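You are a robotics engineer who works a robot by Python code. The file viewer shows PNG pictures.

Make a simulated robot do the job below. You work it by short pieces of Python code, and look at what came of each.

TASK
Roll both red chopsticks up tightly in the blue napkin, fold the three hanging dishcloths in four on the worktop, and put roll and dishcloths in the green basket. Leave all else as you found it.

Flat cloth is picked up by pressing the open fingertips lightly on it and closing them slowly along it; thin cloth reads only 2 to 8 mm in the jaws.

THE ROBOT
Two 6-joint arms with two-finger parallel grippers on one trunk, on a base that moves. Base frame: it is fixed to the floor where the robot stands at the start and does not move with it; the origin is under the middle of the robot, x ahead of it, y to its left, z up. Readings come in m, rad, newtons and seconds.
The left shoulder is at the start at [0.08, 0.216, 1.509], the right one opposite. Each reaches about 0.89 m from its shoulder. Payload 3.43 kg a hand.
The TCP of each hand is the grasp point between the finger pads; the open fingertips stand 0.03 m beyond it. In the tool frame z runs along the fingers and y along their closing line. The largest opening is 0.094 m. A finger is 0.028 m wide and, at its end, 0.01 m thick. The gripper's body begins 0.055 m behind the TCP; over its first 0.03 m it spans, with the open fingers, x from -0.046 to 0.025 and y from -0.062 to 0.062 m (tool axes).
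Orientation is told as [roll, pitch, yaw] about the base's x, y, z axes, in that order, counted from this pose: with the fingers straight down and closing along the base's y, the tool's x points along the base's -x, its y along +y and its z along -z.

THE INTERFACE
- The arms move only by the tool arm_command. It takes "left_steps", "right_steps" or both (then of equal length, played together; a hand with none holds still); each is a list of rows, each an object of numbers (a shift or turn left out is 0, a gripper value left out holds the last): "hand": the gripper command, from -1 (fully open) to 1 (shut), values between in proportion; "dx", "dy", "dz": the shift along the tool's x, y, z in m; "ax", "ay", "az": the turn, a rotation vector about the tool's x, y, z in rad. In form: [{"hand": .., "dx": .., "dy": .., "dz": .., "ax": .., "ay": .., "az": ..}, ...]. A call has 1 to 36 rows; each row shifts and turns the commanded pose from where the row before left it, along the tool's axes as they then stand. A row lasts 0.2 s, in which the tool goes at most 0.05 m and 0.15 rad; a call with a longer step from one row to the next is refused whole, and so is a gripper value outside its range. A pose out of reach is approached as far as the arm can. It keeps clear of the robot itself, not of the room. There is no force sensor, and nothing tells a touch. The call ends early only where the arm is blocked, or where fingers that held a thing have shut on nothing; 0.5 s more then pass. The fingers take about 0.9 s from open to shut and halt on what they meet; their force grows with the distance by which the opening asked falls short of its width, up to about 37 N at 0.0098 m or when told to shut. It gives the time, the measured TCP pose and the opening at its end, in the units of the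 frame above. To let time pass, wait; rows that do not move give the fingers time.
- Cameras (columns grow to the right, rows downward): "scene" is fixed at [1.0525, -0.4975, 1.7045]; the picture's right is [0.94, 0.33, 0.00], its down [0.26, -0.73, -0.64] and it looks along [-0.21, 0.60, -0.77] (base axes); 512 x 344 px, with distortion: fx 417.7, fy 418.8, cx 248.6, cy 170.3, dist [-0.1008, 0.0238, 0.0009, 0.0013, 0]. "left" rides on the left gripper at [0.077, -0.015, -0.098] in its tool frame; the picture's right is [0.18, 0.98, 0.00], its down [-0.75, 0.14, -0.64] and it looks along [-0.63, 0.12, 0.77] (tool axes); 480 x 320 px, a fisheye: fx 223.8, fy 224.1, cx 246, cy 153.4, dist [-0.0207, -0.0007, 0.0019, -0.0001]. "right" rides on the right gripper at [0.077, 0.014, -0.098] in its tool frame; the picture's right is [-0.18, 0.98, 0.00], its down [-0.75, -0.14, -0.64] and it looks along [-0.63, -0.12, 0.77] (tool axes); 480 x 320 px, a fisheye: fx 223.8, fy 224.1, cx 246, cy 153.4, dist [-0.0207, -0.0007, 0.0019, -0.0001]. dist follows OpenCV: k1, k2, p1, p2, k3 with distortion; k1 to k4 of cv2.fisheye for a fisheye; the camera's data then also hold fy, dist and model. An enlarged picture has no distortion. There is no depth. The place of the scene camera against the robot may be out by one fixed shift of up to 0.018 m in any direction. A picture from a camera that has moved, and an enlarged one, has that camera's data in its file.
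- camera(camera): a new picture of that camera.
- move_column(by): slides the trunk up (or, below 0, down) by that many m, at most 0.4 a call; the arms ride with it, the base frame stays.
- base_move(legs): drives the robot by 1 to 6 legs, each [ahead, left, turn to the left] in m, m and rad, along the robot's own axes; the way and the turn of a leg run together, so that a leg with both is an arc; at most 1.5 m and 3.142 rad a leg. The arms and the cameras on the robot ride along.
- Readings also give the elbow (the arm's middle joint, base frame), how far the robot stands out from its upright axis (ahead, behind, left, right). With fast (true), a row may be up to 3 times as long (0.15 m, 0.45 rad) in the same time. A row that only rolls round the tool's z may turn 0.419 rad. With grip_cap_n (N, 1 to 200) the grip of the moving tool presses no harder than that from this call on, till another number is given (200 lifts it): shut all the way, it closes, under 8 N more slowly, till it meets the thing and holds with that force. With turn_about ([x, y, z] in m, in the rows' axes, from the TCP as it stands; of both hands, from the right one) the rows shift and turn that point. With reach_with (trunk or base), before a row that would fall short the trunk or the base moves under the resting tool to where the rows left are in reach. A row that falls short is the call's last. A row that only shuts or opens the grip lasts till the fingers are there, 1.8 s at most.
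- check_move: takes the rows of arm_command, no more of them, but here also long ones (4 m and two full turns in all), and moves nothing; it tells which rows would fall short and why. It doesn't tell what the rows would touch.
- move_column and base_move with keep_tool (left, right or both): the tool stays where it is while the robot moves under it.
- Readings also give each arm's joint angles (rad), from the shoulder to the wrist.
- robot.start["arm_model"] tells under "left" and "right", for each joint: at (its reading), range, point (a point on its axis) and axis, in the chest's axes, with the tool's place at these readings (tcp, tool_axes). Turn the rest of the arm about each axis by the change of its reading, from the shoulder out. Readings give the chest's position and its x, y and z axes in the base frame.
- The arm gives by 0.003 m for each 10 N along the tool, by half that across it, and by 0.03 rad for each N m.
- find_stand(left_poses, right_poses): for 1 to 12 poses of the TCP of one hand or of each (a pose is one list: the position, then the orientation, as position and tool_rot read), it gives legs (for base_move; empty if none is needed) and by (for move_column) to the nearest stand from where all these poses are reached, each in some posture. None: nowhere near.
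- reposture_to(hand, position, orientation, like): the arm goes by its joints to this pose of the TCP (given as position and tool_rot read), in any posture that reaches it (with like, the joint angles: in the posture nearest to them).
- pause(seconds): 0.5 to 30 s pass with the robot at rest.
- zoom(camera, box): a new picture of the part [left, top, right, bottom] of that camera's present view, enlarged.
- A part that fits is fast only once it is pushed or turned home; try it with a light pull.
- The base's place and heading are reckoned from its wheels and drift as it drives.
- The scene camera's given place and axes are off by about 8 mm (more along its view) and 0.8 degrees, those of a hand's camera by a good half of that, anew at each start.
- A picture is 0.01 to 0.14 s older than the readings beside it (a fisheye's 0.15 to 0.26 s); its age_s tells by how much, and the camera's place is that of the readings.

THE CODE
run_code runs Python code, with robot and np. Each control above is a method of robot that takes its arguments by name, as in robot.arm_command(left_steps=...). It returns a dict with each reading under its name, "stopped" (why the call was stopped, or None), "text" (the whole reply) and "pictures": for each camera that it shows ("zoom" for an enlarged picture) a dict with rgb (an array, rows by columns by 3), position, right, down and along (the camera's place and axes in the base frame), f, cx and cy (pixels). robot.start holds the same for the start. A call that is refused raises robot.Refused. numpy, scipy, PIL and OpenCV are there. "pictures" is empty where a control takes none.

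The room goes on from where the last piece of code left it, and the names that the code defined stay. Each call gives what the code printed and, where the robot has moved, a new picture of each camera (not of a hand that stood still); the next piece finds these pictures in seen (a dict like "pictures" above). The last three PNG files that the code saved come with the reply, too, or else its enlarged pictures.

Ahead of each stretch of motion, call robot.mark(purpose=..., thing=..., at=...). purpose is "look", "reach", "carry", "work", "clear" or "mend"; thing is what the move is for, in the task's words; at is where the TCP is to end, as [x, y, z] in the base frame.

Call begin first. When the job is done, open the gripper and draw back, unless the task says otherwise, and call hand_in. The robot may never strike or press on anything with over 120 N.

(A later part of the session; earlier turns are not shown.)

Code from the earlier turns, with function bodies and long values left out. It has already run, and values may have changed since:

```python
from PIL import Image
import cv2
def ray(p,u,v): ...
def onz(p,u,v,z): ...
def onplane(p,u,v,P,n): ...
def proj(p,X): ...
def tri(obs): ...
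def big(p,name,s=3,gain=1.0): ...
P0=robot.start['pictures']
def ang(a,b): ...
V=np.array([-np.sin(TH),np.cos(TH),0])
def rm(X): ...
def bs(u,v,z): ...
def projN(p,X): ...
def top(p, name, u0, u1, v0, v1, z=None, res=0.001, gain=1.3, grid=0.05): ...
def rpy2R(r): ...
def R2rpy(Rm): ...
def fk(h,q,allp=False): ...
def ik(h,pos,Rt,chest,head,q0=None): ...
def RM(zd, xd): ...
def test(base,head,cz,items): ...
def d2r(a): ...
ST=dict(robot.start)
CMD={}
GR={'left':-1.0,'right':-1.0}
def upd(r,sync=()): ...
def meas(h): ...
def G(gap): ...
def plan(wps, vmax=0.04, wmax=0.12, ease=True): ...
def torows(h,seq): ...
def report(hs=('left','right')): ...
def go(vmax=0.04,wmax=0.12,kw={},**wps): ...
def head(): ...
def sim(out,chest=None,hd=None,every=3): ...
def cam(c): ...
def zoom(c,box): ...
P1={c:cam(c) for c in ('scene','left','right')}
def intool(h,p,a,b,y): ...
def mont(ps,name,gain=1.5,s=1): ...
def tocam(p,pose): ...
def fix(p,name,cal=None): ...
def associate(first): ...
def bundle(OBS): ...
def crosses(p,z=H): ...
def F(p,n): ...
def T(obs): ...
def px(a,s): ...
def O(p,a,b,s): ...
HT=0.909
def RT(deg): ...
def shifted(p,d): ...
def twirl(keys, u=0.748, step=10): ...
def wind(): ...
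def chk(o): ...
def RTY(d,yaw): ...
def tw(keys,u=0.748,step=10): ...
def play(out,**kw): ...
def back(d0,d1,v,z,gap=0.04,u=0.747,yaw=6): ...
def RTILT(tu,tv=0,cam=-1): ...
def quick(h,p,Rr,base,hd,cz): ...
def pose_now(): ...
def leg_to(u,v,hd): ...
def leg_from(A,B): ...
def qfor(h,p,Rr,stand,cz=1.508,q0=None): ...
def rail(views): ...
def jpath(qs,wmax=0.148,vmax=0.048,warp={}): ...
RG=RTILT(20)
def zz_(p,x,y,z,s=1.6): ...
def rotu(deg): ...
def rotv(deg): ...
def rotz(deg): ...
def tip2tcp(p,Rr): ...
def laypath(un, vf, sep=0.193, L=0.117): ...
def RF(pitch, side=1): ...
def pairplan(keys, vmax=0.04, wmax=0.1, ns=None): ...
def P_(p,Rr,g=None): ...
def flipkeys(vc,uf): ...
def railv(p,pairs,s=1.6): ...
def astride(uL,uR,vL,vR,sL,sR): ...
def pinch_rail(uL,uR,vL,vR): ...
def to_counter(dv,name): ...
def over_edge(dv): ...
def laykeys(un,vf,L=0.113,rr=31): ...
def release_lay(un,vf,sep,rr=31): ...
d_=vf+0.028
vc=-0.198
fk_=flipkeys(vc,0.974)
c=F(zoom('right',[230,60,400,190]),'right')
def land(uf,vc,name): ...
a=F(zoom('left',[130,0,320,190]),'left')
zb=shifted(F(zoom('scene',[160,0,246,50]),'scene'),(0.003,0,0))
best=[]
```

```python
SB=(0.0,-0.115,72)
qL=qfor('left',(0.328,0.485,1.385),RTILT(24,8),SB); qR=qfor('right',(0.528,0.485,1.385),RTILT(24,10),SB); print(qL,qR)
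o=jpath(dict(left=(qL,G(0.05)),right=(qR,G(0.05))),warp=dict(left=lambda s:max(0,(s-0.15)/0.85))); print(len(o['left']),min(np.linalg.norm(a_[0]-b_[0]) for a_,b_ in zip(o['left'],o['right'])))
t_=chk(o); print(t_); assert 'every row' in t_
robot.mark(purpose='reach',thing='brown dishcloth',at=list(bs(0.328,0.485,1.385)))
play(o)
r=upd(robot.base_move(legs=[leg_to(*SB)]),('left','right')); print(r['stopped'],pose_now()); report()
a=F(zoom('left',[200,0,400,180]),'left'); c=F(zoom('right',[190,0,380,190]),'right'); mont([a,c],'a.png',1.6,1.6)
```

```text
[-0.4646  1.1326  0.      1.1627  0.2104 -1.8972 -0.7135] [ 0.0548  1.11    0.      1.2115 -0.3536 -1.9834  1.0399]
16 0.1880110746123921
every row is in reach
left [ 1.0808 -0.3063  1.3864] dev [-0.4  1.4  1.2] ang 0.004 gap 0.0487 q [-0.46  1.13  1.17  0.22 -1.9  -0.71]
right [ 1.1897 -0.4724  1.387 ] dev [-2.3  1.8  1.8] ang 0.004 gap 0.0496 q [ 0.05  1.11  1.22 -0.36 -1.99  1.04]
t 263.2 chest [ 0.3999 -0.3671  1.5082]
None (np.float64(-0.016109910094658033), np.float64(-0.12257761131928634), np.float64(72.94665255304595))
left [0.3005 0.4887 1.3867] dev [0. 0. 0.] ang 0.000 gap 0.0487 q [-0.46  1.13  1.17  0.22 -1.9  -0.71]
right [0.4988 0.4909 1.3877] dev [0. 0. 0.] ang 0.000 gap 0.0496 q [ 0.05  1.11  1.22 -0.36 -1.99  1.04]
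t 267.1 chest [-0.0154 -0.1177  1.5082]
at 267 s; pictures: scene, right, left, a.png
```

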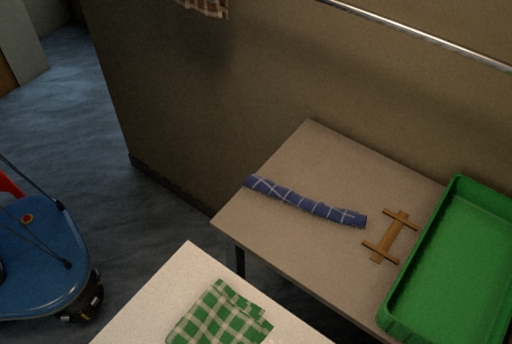

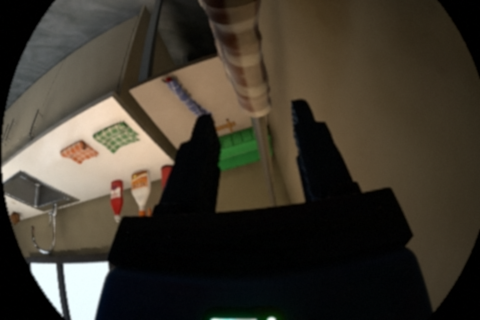

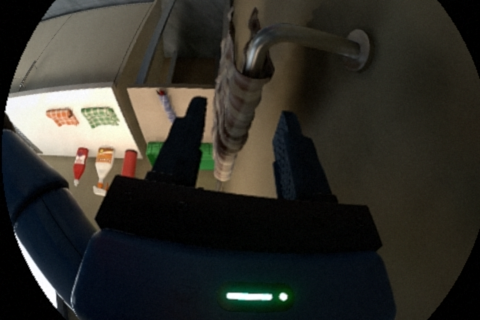

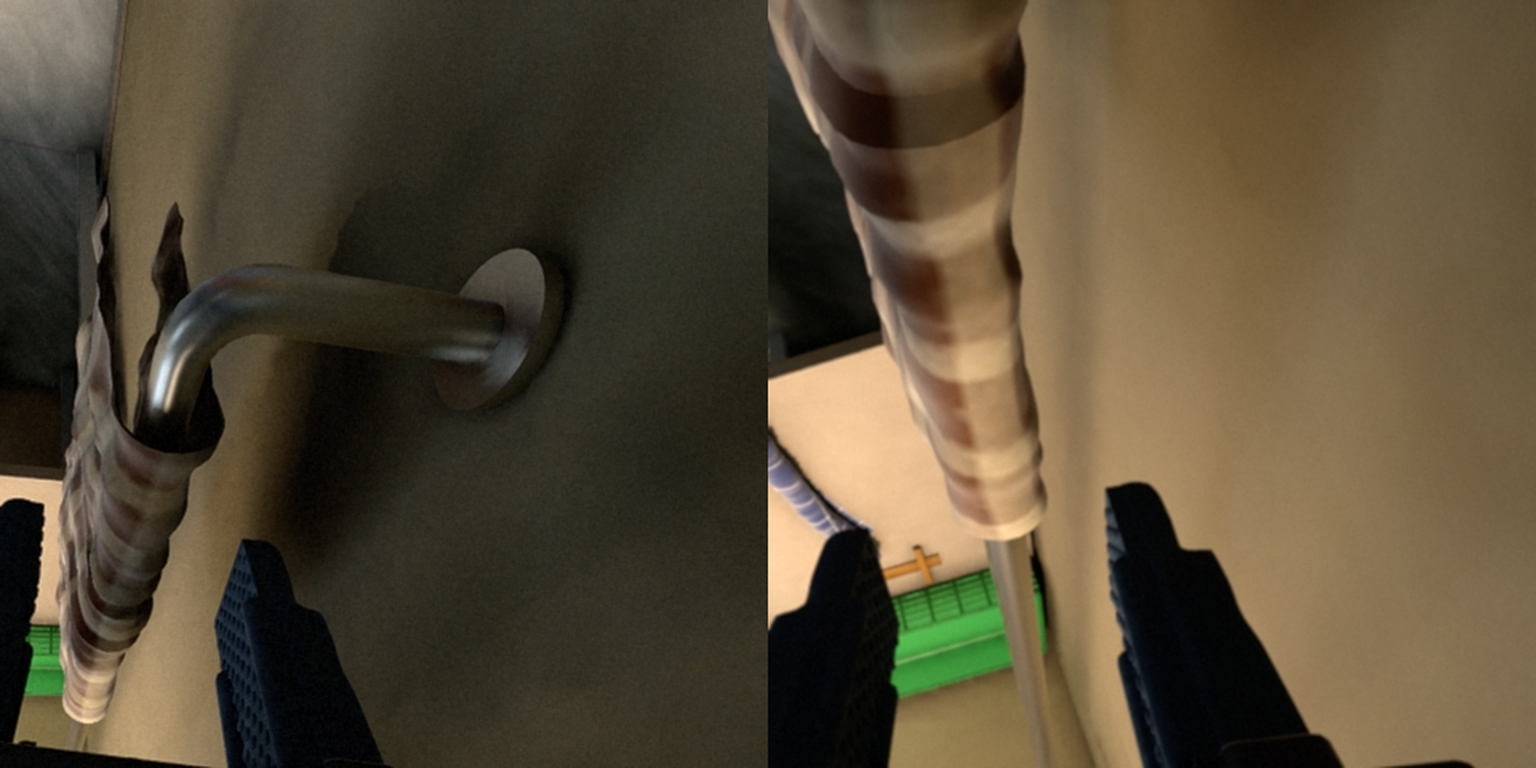

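```python
railv(a,[((137,420),(190,425)),((147,385),(200,395))]); railv(c,[((986-768,543),(1029-768,540)),((1022-768,700),(1042-768,697))])
print('near edge',zz_(a,180,454,1.314),zz_(a,125,432,1.298),zz_(a,224,425,1.298),'far edge',zz_(c,1005-768,539,1.313))
print('rest',zz_(c,920-768,546,0.917),'(1.0695,.4536)')
for n,(x,y),vs in (('front far',(744,268),(0.495,0.503)),('back far',(819,289),(0.52,0.53))):
    print(n,[rm(onplane(zb,px(x,2),px(y,2),bs(0,v,0),V)) for v in vs])
for n,(x,y) in (('front near',(105,197)),('back near',(176,202))): print(n,[rm(onz(a,px(x,1.6),px(y,1.6),z)) for z in (1.15,1.17,1.19)])
al=F(zoom('left',[200,0,280,90]),'left'); big(al,'a.png',1,2.5)
```

```text
rail v 0.5065 radius 0.0084 u 0.320
rail v 0.5069 radius 0.0081 u 0.306
rail v 0.5079 radius 0.0081 u 0.589
rail v 0.5072 radius 0.0060 u 0.749
near edge [0.3166 0.5099 1.314 ] [0.325  0.4949 1.298 ] [0.318  0.5266 1.298 ] far edge [0.5692 0.5051 1.313 ]
rest [1.0747 0.4448 0.917 ] (1.0695,.4536)
front far [array([0.5826, 0.495 , 1.1812]), array([0.5753, 0.503 , 1.1748])]
back far [array([0.5794, 0.52  , 1.1637]), array([0.5707, 0.53  , 1.1557])]
front near [array([0.3305, 0.4942, 1.15  ]), array([0.3209, 0.4922, 1.17  ]), array([0.3112, 0.4903, 1.19  ])]
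back near [array([0.3274, 0.5261, 1.15  ]), array([0.318, 0.522, 1.17 ]), array([0.3086, 0.5179, 1.19  ])]
at 267 s; pictures: a.png
```

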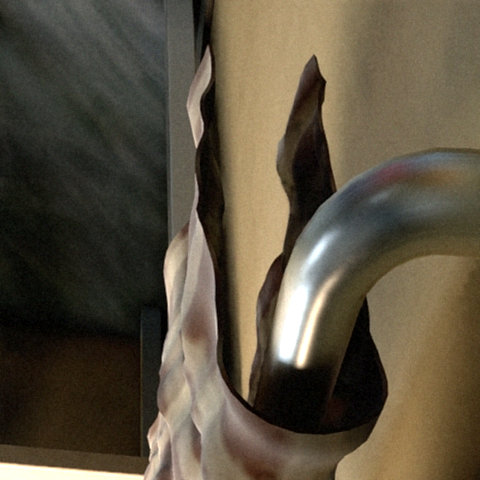

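```python
uL,uR,vL,vR=0.338,0.532,0.5072,0.5074
o=plan(dict(left=[((uL,vL,1.362),RG,None),((uL,vL,1.295),RG,None),((uL,vL,1.345),RG,None),((uL,vL-0.01,1.39),RG,None)],right=[((uR,vR,1.362),RG,None),((uR,vR,1.289),RG,None),((uR,vR,1.345),RG,None),((uR,vR-0.01,1.39),RG,None)])); t_=chk(o); print(t_); sim(o,every=2); assert 'every row' in t_
robot.mark(purpose='reach',thing='brown dishcloth',at=list(bs(uL,vL,1.308)))
astride(uL,uR,vL,vR,0.012,0.0175)
zb2=shifted(F(zoom('scene',[160,0,246,50]),'scene'),(0.003,0,0)); mont([zb,zb2],'b.png',2,1.2)
a=F(zoom('left',[180,0,330,190]),'left'); c=F(zoom('right',[180,40,330,190]),'right'); mont([a,c],'a.png',2,1.2)
```

```text
every row is in reach
left 1 [0.338 0.507 1.362] err 0.000 [-0.47  1.38  0.55  0.25 -1.68 -0.75] el [0.05 0.28 1.48] wr [0.27 0.51 1.55]
left 3 [0.338 0.507 1.295] err 0.000 [-0.47  1.27  0.57  0.25 -1.6  -0.77] el [0.05 0.28 1.44] wr [0.27 0.51 1.49]
left 5 [0.338 0.507 1.345] err 0.000 [-0.47  1.35  0.57  0.25 -1.67 -0.75] el [0.05 0.28 1.46] wr [0.27 0.51 1.54]
left 7 [0.338 0.497 1.39 ] err 0.000 [-0.48  1.39  0.62  0.25 -1.76 -0.72] el [0.06 0.28 1.48] wr [0.27 0.5  1.58]
right 1 [0.532 0.507 1.362] err 0.000 [ 0.09  1.3   0.73 -0.34 -1.88  1.06] el [0.35 0.23 1.45] wr [0.46 0.51 1.55]
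right 3 [0.532 0.507 1.289] err 0.000 [ 0.09  1.18  0.74 -0.33 -1.78  1.09] el [0.35 0.22 1.41] wr [0.46 0.51 1.48]
right 5 [0.532 0.507 1.345] err 0.000 [ 0.09  1.27  0.74 -0.34 -1.86  1.07] el [0.35 0.23 1.44] wr [0.46 0.51 1.54]
right 7 [0.532 0.497 1.39 ] err 0.000 [ 0.09  1.31  0.8  -0.35 -1.95  1.02] el [0.35 0.23 1.45] wr [0.46 0.5  1.58]
left [0.3406 0.4955 1.2953] dev [ 2.6  1.7 -0.7] ang 0.002 gap 0.0435 q [-0.48  1.21  0.71  0.24 -1.67 -0.74]
right [0.535  0.495  1.2892] dev [ 3.   1.  -1.3] ang 0.006 gap 0.0439 q [ 0.09  1.13  0.86 -0.34 -1.84  1.07]
t 269.9 chest [-0.0126 -0.1164  1.5082]
left [0.3395 0.5069 1.3079] dev [ 1.5 -0.3 -0.1] ang 0.004 gap 0.0338 q [-0.46  1.28  0.59  0.25 -1.63 -0.76]
right [0.5337 0.5079 1.3075] dev [ 1.7  0.5 -0.5] ang 0.003 gap 0.0338 q [ 0.08  1.21  0.74 -0.33 -1.81  1.09]
t 272.9 chest [-0.0128 -0.118   1.5082]
at 273 s; pictures: scene, right, left, b.png, a.png
```

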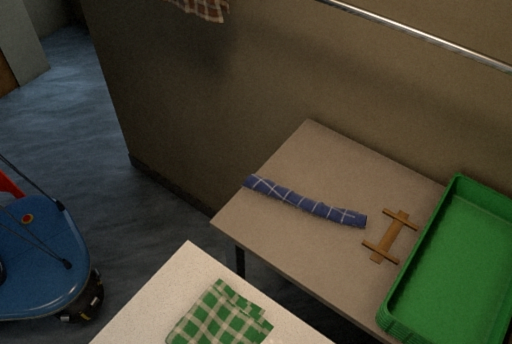

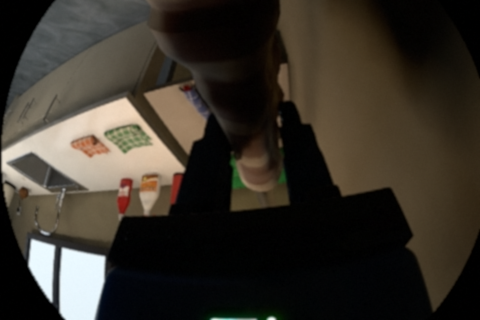

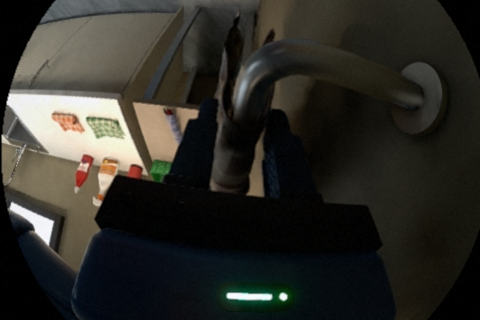

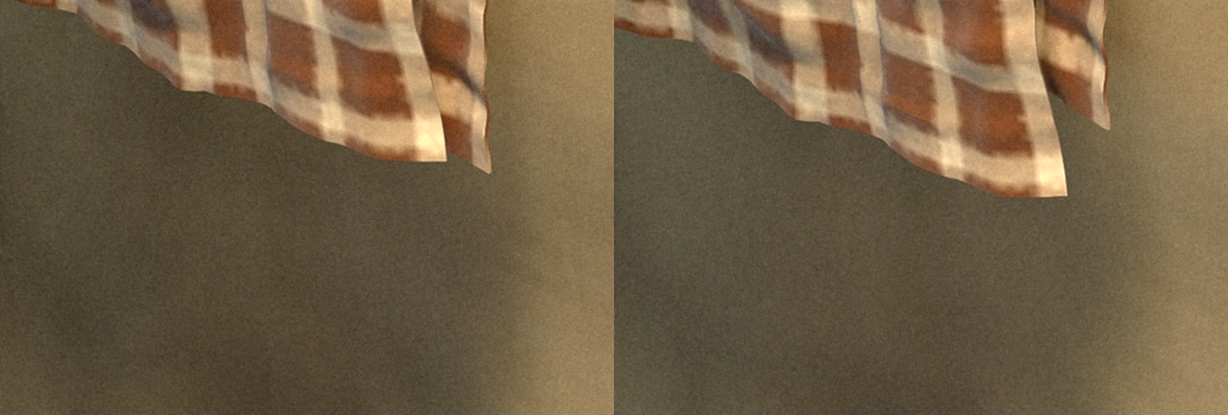

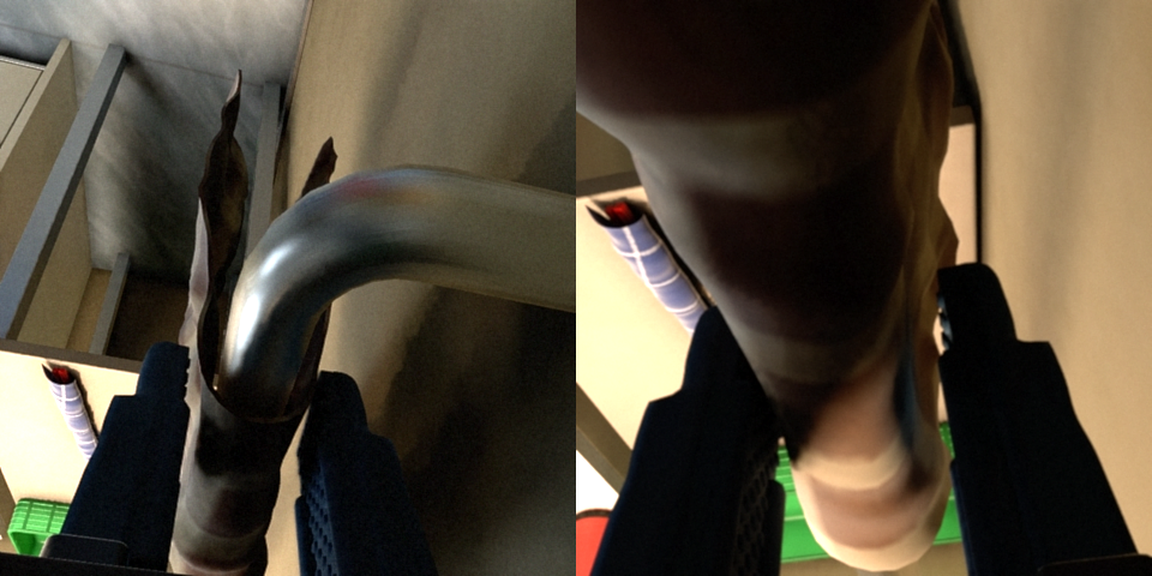

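```python
robot.mark(purpose='work',thing='brown dishcloth',at=list(bs(uL,0.497,1.39)))
pinch_rail(uL,uR,0.5065,0.5058)
a=F(zoom('left',[180,0,310,140]),'left'); c=F(zoom('right',[180,0,310,140]),'right'); mont([a,c],'a.png',2,1.2)
```

```text
left [0.3396 0.5056 1.3089] dev [ 1.6 -0.9  0.9] ang 0.003 gap 0.0218 q [-0.47  1.28  0.59  0.25 -1.63 -0.76]
right [0.5341 0.5057 1.3081] dev [ 2.1 -0.1  0.1] ang 0.003 gap 0.0221 q [ 0.09  1.21  0.75 -0.33 -1.81  1.08]
t 274.1 chest [-0.013  -0.1192  1.5082]
left [0.3396 0.5056 1.3093] dev [ 1.6 -0.9  0.8] ang 0.004 gap 0.0216 q [-0.47  1.28  0.6   0.25 -1.63 -0.76]
right [0.5341 0.5057 1.3081] dev [ 2.1 -0.1 -0.4] ang 0.004 gap 0.0218 q [ 0.09  1.21  0.76 -0.33 -1.81  1.08]
t 275.0 chest [-0.0129 -0.1186  1.5082]
gaps 0.0216 0.0218
left [0.3393 0.5067 1.3452] dev [1.3 0.2 0.2] ang 0.002 gap 0.009 q [-0.46  1.34  0.59  0.25 -1.68 -0.75]
right [0.5338 0.5058 1.3448] dev [ 1.8  0.  -0.2] ang 0.003 gap 0.0063 q [ 0.08  1.26  0.76 -0.34 -1.86  1.06]
t 277.7 chest [-0.0129 -0.1182  1.5082]
left [0.3398 0.4953 1.391 ] dev [ 1.8 -1.2  1. ] ang 0.000 gap 0.0071 q [-0.48  1.38  0.65  0.25 -1.78 -0.71]
right [0.5343 0.4957 1.3901] dev [ 2.3 -0.1  0.1] ang 0.004 gap 0.0063 q [ 0.09  1.3   0.82 -0.35 -1.96  1.02]
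t 279.1 chest [-0.0128 -0.1185  1.5082]
at 279 s; pictures: scene, right, left, a.png
```

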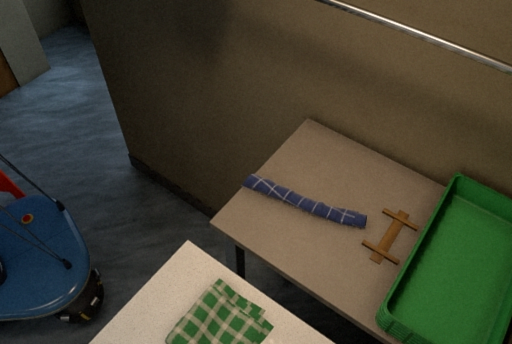

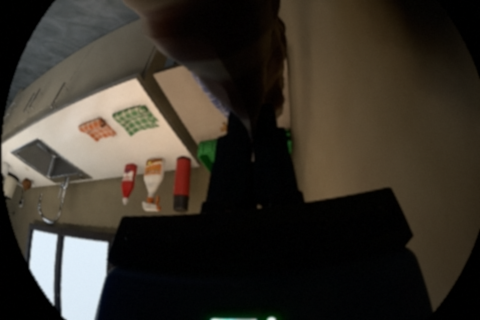

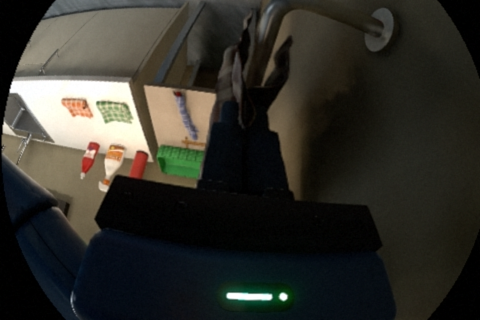

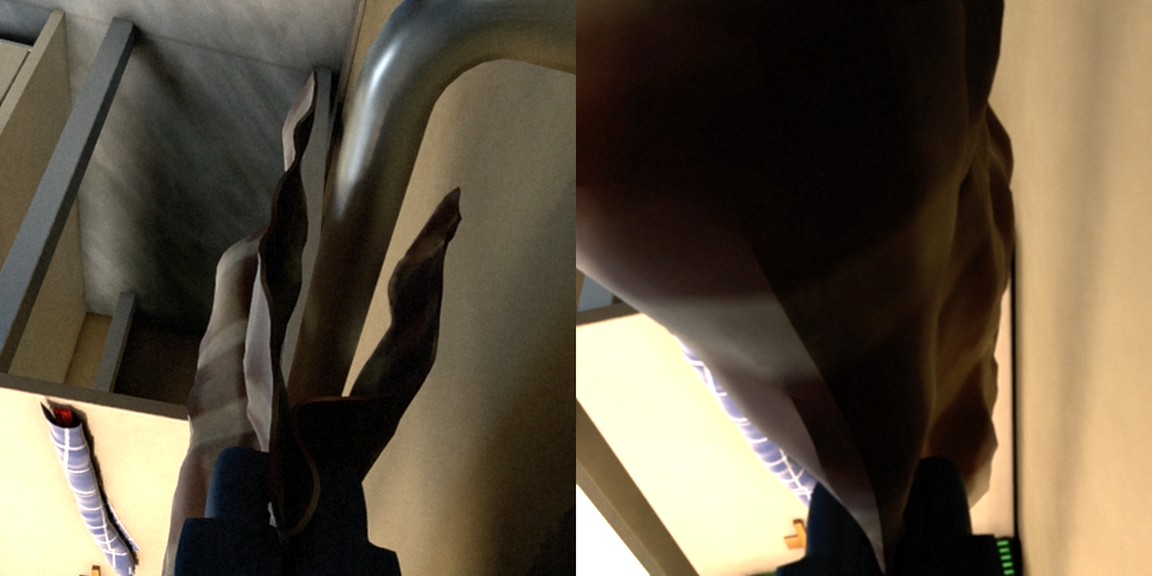

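```python
c=F(zoom('right',[5,130,105,240]),'right'); mont([c],'a.png',1.2,2)
R1=F(P1['right'],'right'); R0_=F(P0['right'],'right')
print('sink corner',zz_(R1,278,732,HT,3),zz_(R1,10,430,HT,3),'tap base',zz_(R1,150,700,HT,3),zz_(R0_,113,715,HT,3))
```

```text
sink corner [ 1.3778 -0.6294  0.909 ] [ 0.9298 -0.6474  0.909 ] tap base [ 1.347  -0.9054  0.909 ] [ 1.3563 -0.9263  0.909 ]
at 279 s; pictures: a.png
```

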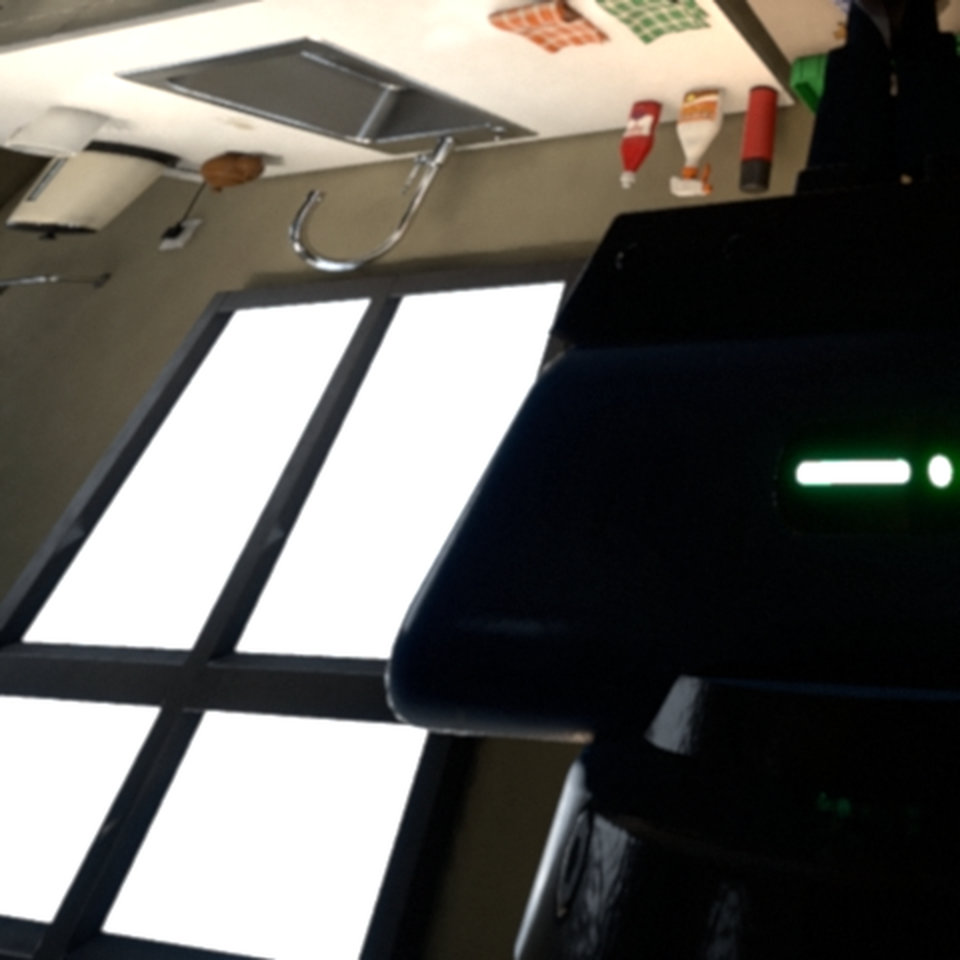

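```python
dv=-0.405
to_counter(dv,'brown dishcloth'); report()
o=pairplan([((1.03,-0.11+dv,1.20),rotz(-40)@rotu(6)@RG),((0.91,0.0+dv,1.10),rotz(-15)@rotu(10)@RG),((0.80,0.09+dv,1.08),rotu(10)@RG),((0.778,0.105+dv,1.065),rotu(10)@RG)],ns=[0,0,0,2]); t_=chk(o); print(t_); assert 'every row' in t_
play(o)
a=F(zoom('left',[150,0,350,130]),'left'); c=F(cam('right'),'right'); mont([a,c],'a.png',1.1,1.6)
```

```text
None (np.float64(0.4031246233707373), np.float64(-0.5850626445366353), np.float64(15.650873039963626))
left [ 1.1107 -0.5505  1.3899] dev [0. 0. 0.] ang 0.000 gap 0.0063 q [-0.48  1.38  0.65  0.25 -1.77 -0.71]
right [ 1.2156 -0.7137  1.3887] dev [0. 0. 0.] ang 0.000 gap 0.0063 q [ 0.09  1.31  0.81 -0.35 -1.96  1.02]
t 284.4 chest [ 0.4037 -0.5857  1.5082]
every row is in reach
left [ 0.7671 -0.3034  1.0928] dev [-0.6  1.5  0. ] ang 0.004 gap 0.0063 q [-0.21 -0.13  2.27 -0.15 -1.77 -0.15]
right [ 0.9608 -0.3035  1.0913] dev [-0.9  1.1 -0.7] ang 0.004 gap 0.0063 q [-0.61  0.62  1.2  -0.16 -1.48  0.9 ]
t 289.7 chest [ 0.4024 -0.5829  1.5082]
at 290 s; pictures: scene, right, left, a.png
```

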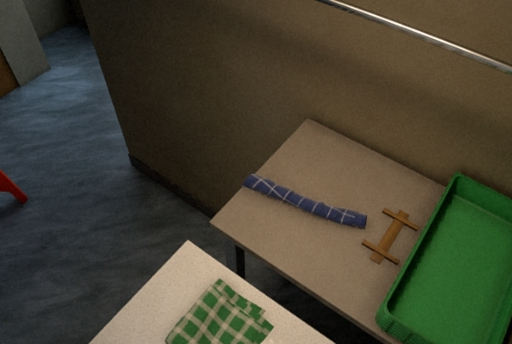

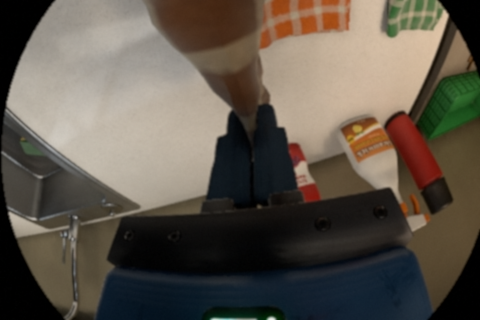

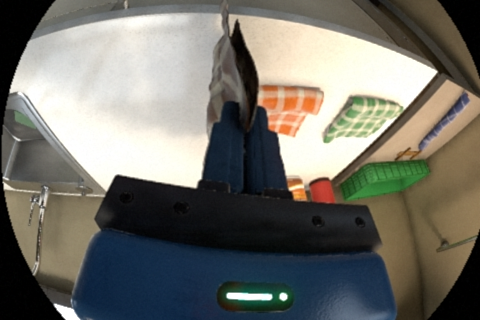

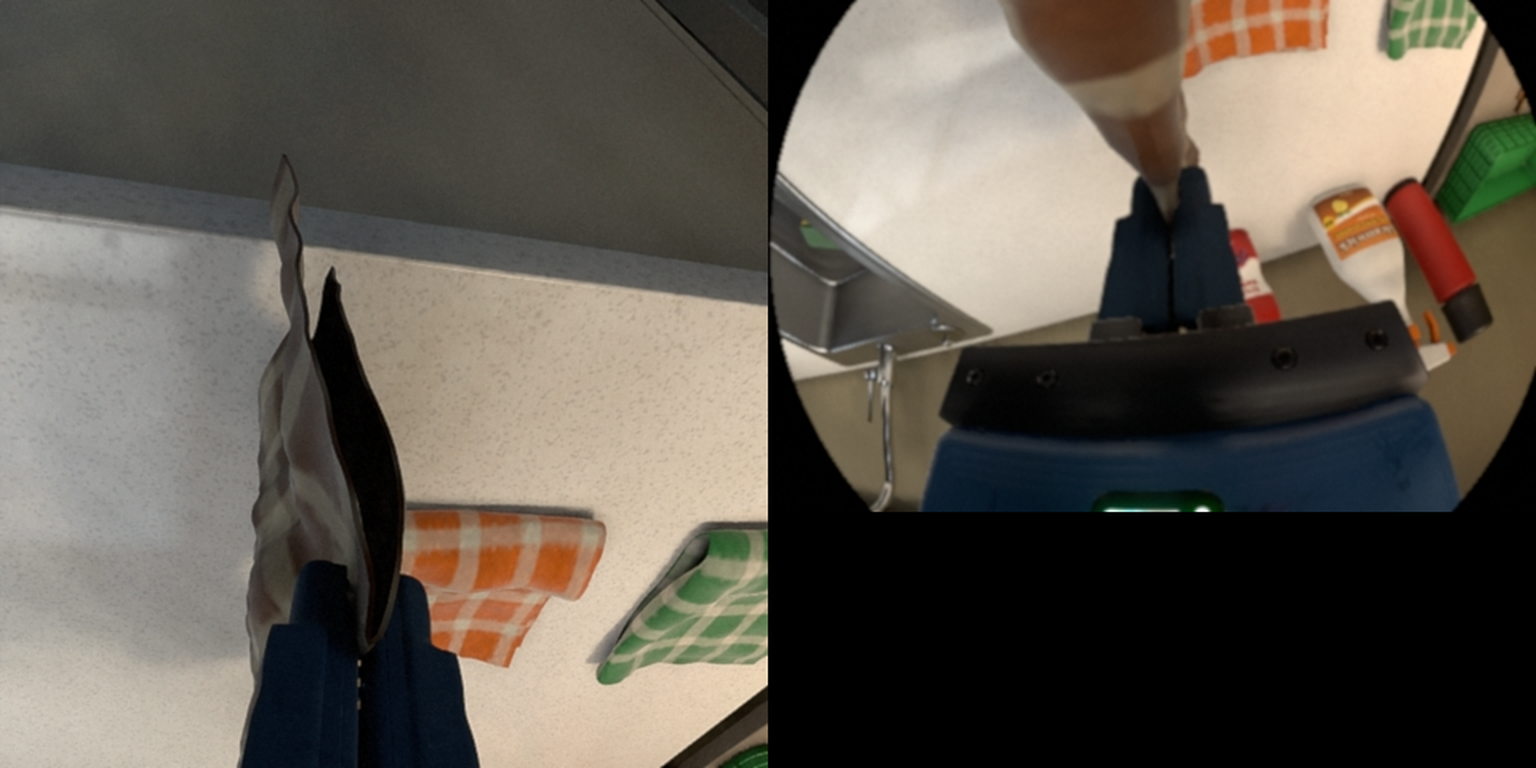

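```python
report(); print(pose_now(), GR)
sc=cam('scene'); l=cam('left'); r_=cam('right')
Image.fromarray(cv2.resize(np.clip(l['rgb']*1.2,0,255).astype(np.uint8),None,fx=1.6,fy=1.6,interpolation=cv2.INTER_CUBIC)).save('a.png')
Image.fromarray(cv2.resize(np.clip(r_['rgb']*1.2,0,255).astype(np.uint8),None,fx=1.6,fy=1.6,interpolation=cv2.INTER_CUBIC)).save('b.png')
Image.fromarray(cv2.resize(np.clip(sc['rgb']*1.2,0,255).astype(np.uint8),None,fx=2,fy=2,interpolation=cv2.INTER_CUBIC)).save('c.png')
```

```text
left [ 0.7671 -0.3034  1.0928] dev [-0.6  1.5  0. ] ang 0.004 gap 0.0063 q [-0.21 -0.13  2.27 -0.15 -1.77 -0.15]
right [ 0.9608 -0.3035  1.0913] dev [-0.9  1.1 -0.7] ang 0.004 gap 0.0063 q [-0.61  0.62  1.2  -0.16 -1.48  0.9 ]
t 289.7 chest [ 0.4024 -0.5829  1.5082]
(np.float64(0.4030319182724248), np.float64(-0.5847773275817466), np.float64(15.650873039963626)) {'left': 1.0, 'right': 1.0}
at 291 s; pictures: a.png, b.png, c.png
```

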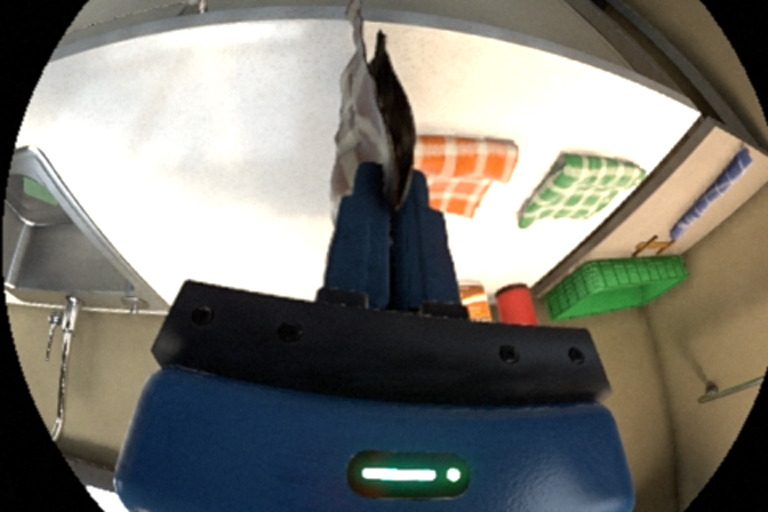

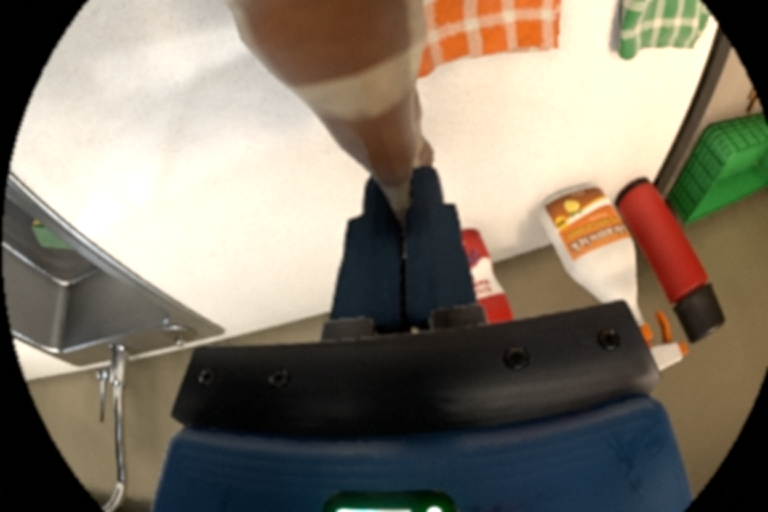

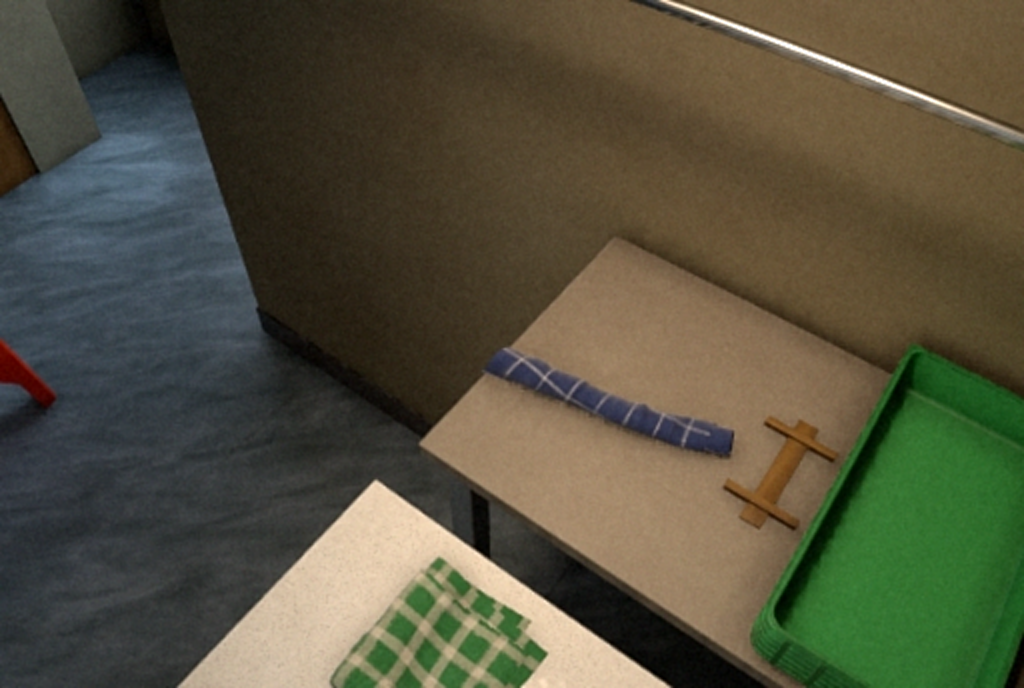

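```python
L=F(l,'left')
for x,y in ((100,46),(250,24),(430,27),(560,58),(697,113)): print(zz_(L,x,y,HT).round(4))
print('orange', [zz_(L,x,y,HT+0.012).round(3) for x,y in ((420,138),(516,142),(473,216))])
print('green', [zz_(L,x,y,HT+0.012).round(3) for x,y in ((563,154),(643,170),(522,226))])
# corners of hanging layers: assume v plane
for (x,y) in ((353,0),(381,32)):
    print([zz_(L,x,y,z).round(3) for z in (0.93,0.95,0.97)])
vf=-0.45
o=pairplan(laykeys(0.776,vf,L=0.120),ns=[2,2,4,4,2]); print(chk(o)); 
for i,(p,R_,g) in enumerate(o['left']): print(i,rm(p).round(3), rm(p+0.03*R_[:,2]).round(3))
```

```text
[ 0.7718 -0.5161  0.909 ]
[ 0.7733 -0.3837  0.909 ]
[ 0.7692 -0.2512  0.909 ]
[ 0.7705 -0.1298  0.909 ]
[0.7685 0.1157 0.909 ]
orange [array([ 0.877, -0.236,  0.921]), array([ 0.87 , -0.137,  0.921]), array([ 1.002, -0.135,  0.921])]
green [array([ 0.877, -0.069,  0.921]), array([0.88 , 0.084, 0.921]), array([ 1.025, -0.048,  0.921])]
[array([ 0.746, -0.312,  0.93 ]), array([ 0.738, -0.314,  0.95 ]), array([ 0.731, -0.315,  0.97 ])]
[array([ 0.769, -0.29 ,  0.93 ]), array([ 0.759, -0.294,  0.95 ]), array([ 0.75 , -0.297,  0.97 ])]
every row is in reach
0 [ 0.767 -0.313  1.079] [ 0.777 -0.307  1.051]
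1 [ 0.766 -0.321  1.065] [ 0.776 -0.315  1.037]
2 [ 0.766 -0.331  1.055] [ 0.776 -0.324  1.028]
3 [ 0.766 -0.34   1.046] [ 0.776 -0.333  1.019]
4 [ 0.766 -0.354  1.033] [ 0.776 -0.346  1.006]
5 [ 0.766 -0.368  1.019] [ 0.776 -0.358  0.993]
6 [ 0.766 -0.381  1.006] [ 0.776 -0.371  0.98 ]
7 [ 0.766 -0.395  0.993] [ 0.776 -0.384  0.967]
8 [ 0.766 -0.408  0.983] [ 0.776 -0.396  0.957]
9 [ 0.766 -0.421  0.973] [ 0.776 -0.408  0.948]
10 [ 0.766 -0.433  0.964] [ 0.776 -0.42   0.939]
11 [ 0.766 -0.446  0.954] [ 0.776 -0.432  0.93 ]
12 [ 0.766 -0.455  0.95 ] [ 0.776 -0.441  0.926]
13 [ 0.766 -0.465  0.946] [ 0.776 -0.45   0.922]
at 291 s; pictures: scene
```

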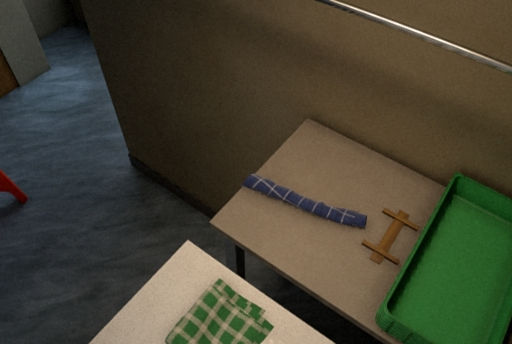

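```python
un=0.771; vf=-0.450
robot.mark(purpose='work',thing='brown dishcloth',at=list(bs(un,vf,0.946)))
o=pairplan(laykeys(un,vf,L=0.120),ns=[2,2,4,4,2]); print(chk(o)); play(o)
robot.mark(purpose='clear',thing='brown dishcloth',at=list(bs(0.72,vf+0.013,0.99)))
o=release_lay(un,vf,0.194); print(chk(o)); play(o,grip_cap_n=200)
d_=vf+0.028
o=plan(dict(left=[((0.72,-0.015+d_,0.99),RM((0.7,0.15,-0.7),(-0.5,0.75,-0.4)),G(0.05))],right=[((0.93,-0.15+d_,1.08),rotz(70)@RTILT(14),G(0.07))]))
print(chk(o)); play(o)
l=cam('left'); r_=cam('right'); L=F(l,'left'); R_=F(r_,'right')
mont([l,r_],'a.png',1.1,1.5)
mont([top(L,None,0.68,1.08,-0.56,-0.24,HT+0.005,gain=1.1),top(R_,None,0.68,1.08,-0.56,-0.24,HT+0.005,gain=1.1)],'b.png',1,2)
```

```text
every row is in reach
left [ 0.7597 -0.4639  0.9466] dev [-1.   0.6  0.4] ang 0.007 gap 0.0063 q [-0.93 -0.04  1.63 -0.63 -1.61  0.55]
right [ 0.9534 -0.4638  0.9455] dev [-1.4  0.2 -0. ] ang 0.004 gap 0.0063 q [-0.27  0.14  1.41  0.29 -0.98  0.54]
t 294.0 chest [ 0.4024 -0.5834  1.5082]
every row is in reach
left [ 0.7563 -0.4963  0.99  ] dev [-0.5  0.2  0.2] ang 0.002 gap 0.0302 q [-0.97 -0.03  1.78 -0.54 -1.71  0.53]
right [ 0.9498 -0.4964  0.9897] dev [-1.   0.1 -0.1] ang 0.004 gap 0.0302 q [-0.24  0.1   1.63  0.18 -1.22  0.57]
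t 296.3 chest [ 0.4026 -0.583   1.5082]
every row is in reach
left [ 0.719  -0.4363  0.9909] dev [-1.   0.7  0.9] ang 0.004 gap 0.0504 q [-0.9  -0.46  2.04 -0.64 -1.09 -0.01]
right [ 0.9286 -0.5717  1.0807] dev [-1.4  0.3  0.7] ang 0.006 gap 0.0703 q [-0.11  0.19  1.88  0.19 -1.9  -0.76]
t 299.0 chest [ 0.4022 -0.5827  1.5082]
at 299 s; pictures: scene, right, left, a.png, b.png
```

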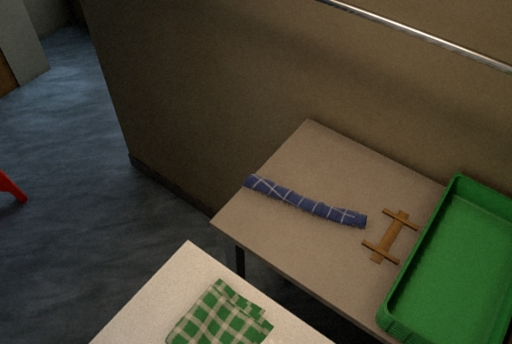

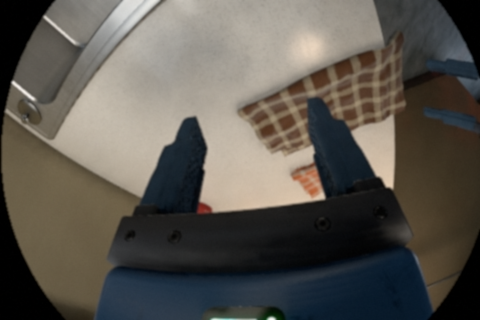

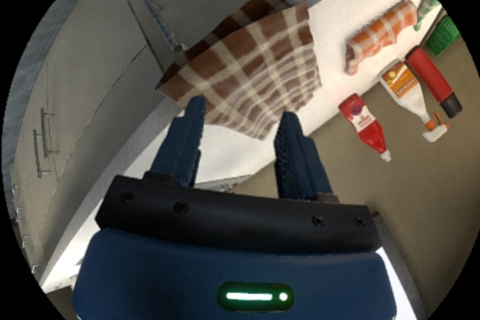

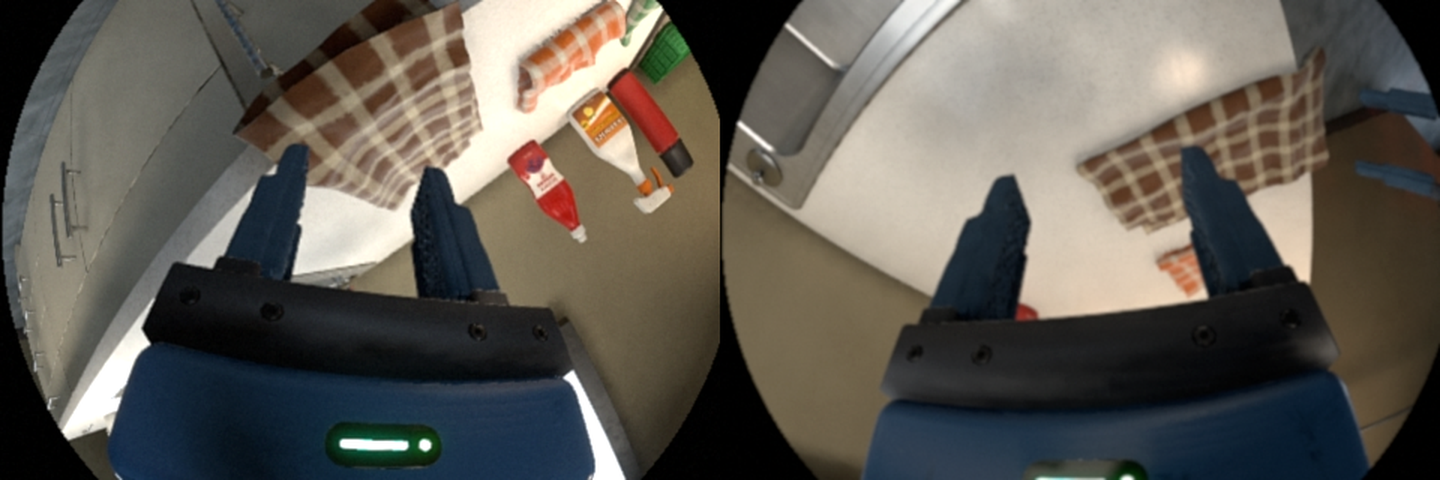

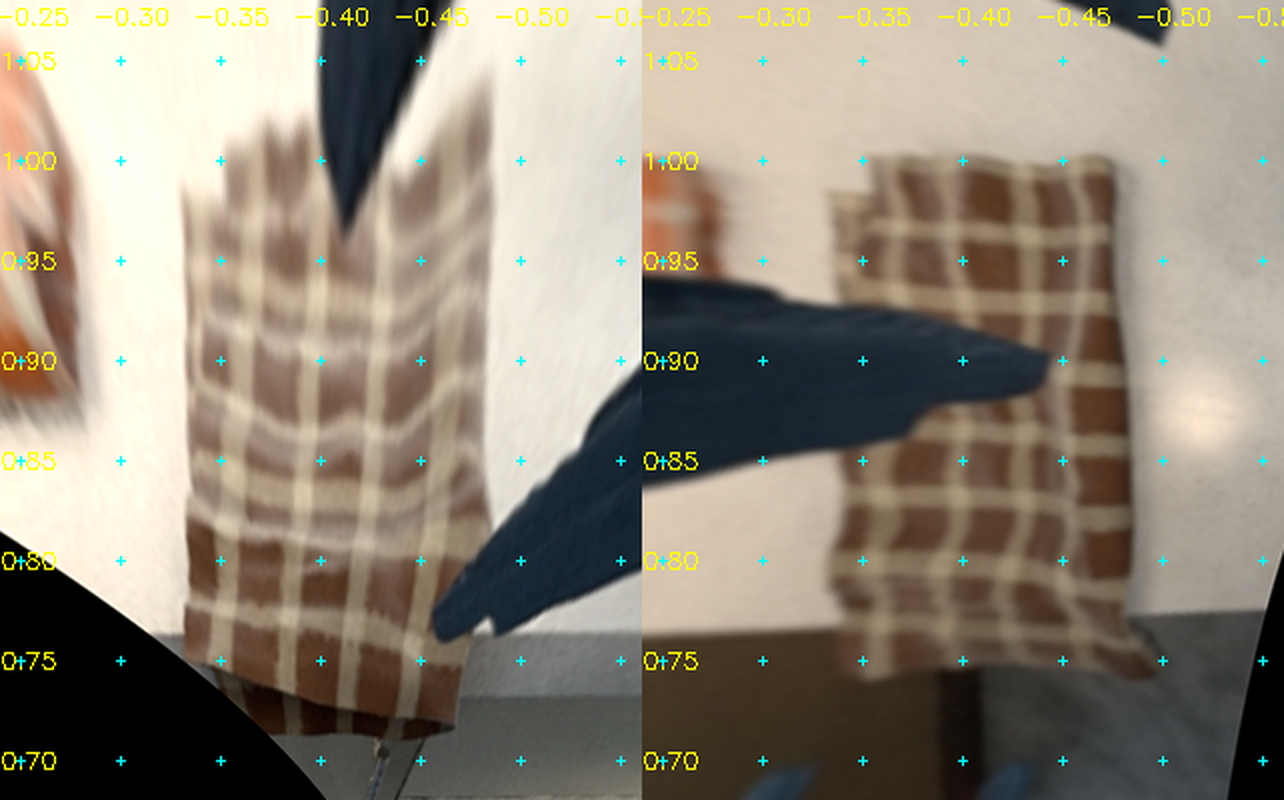

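```python
vc=-0.408
robot.mark(purpose='reach',thing='brown dishcloth',at=list(bs(0.742,vc,0.92)))
pr=rm(CMD['right'][0])
o=plan(dict(left=[P_((0.715,vc-0.004,0.93),RF(25),G(0.072)),P_((0.732,vc,0.912),RF(20),G(0.072))],right=[(tuple(pr+np.array([0,-0.02,0])),None,None),(tuple(pr+np.array([0,-0.03,0])),None,None)],n=[0,2]))
print(chk(o)); play(o)
l=cam('left'); r_=cam('right'); mont([l,r_],'a.png',1.1,1.5)
```

```text
every row is in reach
left [ 0.7031 -0.4079  0.9225] dev [-0.7  0.1  0.2] ang 0.003 gap 0.0714 q [-0.81 -0.55  1.61 -1.76 -0.51  0.42]
right [ 0.9295 -0.6014  1.0797] dev [-0.5  0.6 -0.3] ang 0.004 gap 0.0703 q [-0.04  0.17  1.91  0.21 -1.91 -0.83]
t 301.3 chest [ 0.4024 -0.583   1.5082]
at 301 s; pictures: scene, right, left, a.png
```

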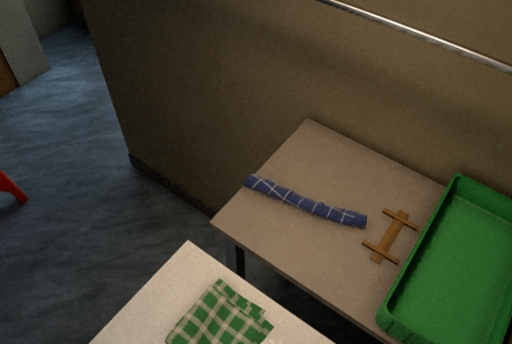

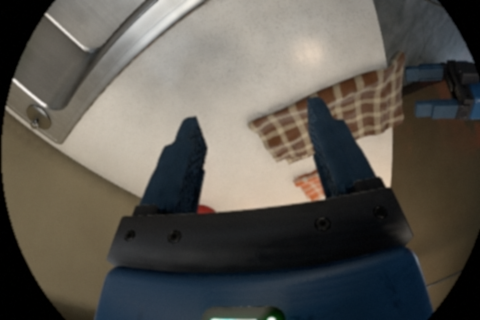

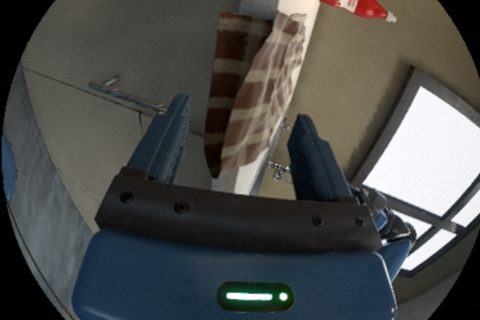

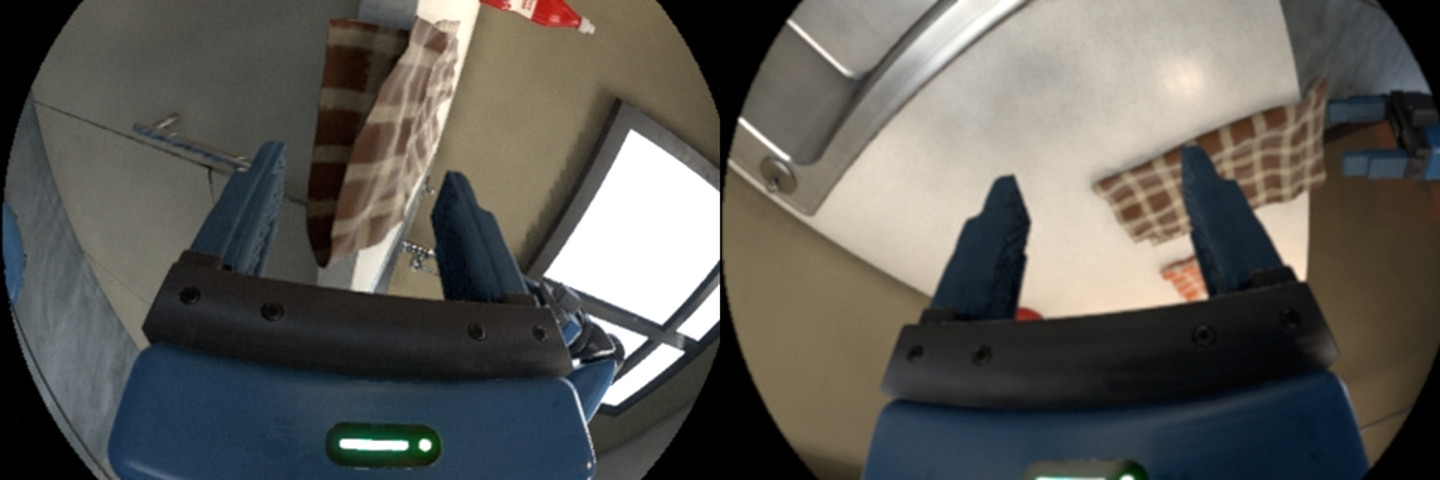

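```python
robot.mark(purpose='reach',thing='brown dishcloth',at=list(bs(0.74,vc,0.922)))
pr=rm(CMD['right'][0])
go(left=[P_((0.767,vc,0.909),RF(20)),P_((0.768,vc,0.912),RF(20),1.0),(None,None,None)],right=[(tuple(pr+np.array([0,-0.012,0])),None,None),(tuple(pr+np.array([0,-0.02,0])),None,None),(None,None,None)],n=[3,5,1])
print(ST['left_finger_gap'])
l=cam('left'); r_=cam('right'); mont([l,r_],'a.png',1.1,1.5)
```

```text
left [ 0.739  -0.4077  0.9226] dev [-0.8  0.3  0.3] ang 0.003 gap 0.0019 q [-0.67 -0.47  1.58 -1.79 -0.38  0.39]
right [ 0.9288 -0.6219  1.0798] dev [-1.2  0.1 -0.2] ang 0.004 gap 0.0703 q [ 0.01  0.15  1.93  0.22 -1.93 -0.87]
t 303.1 chest [ 0.4024 -0.5831  1.5082]
0.0019
at 303 s; pictures: scene, right, left, a.png
```

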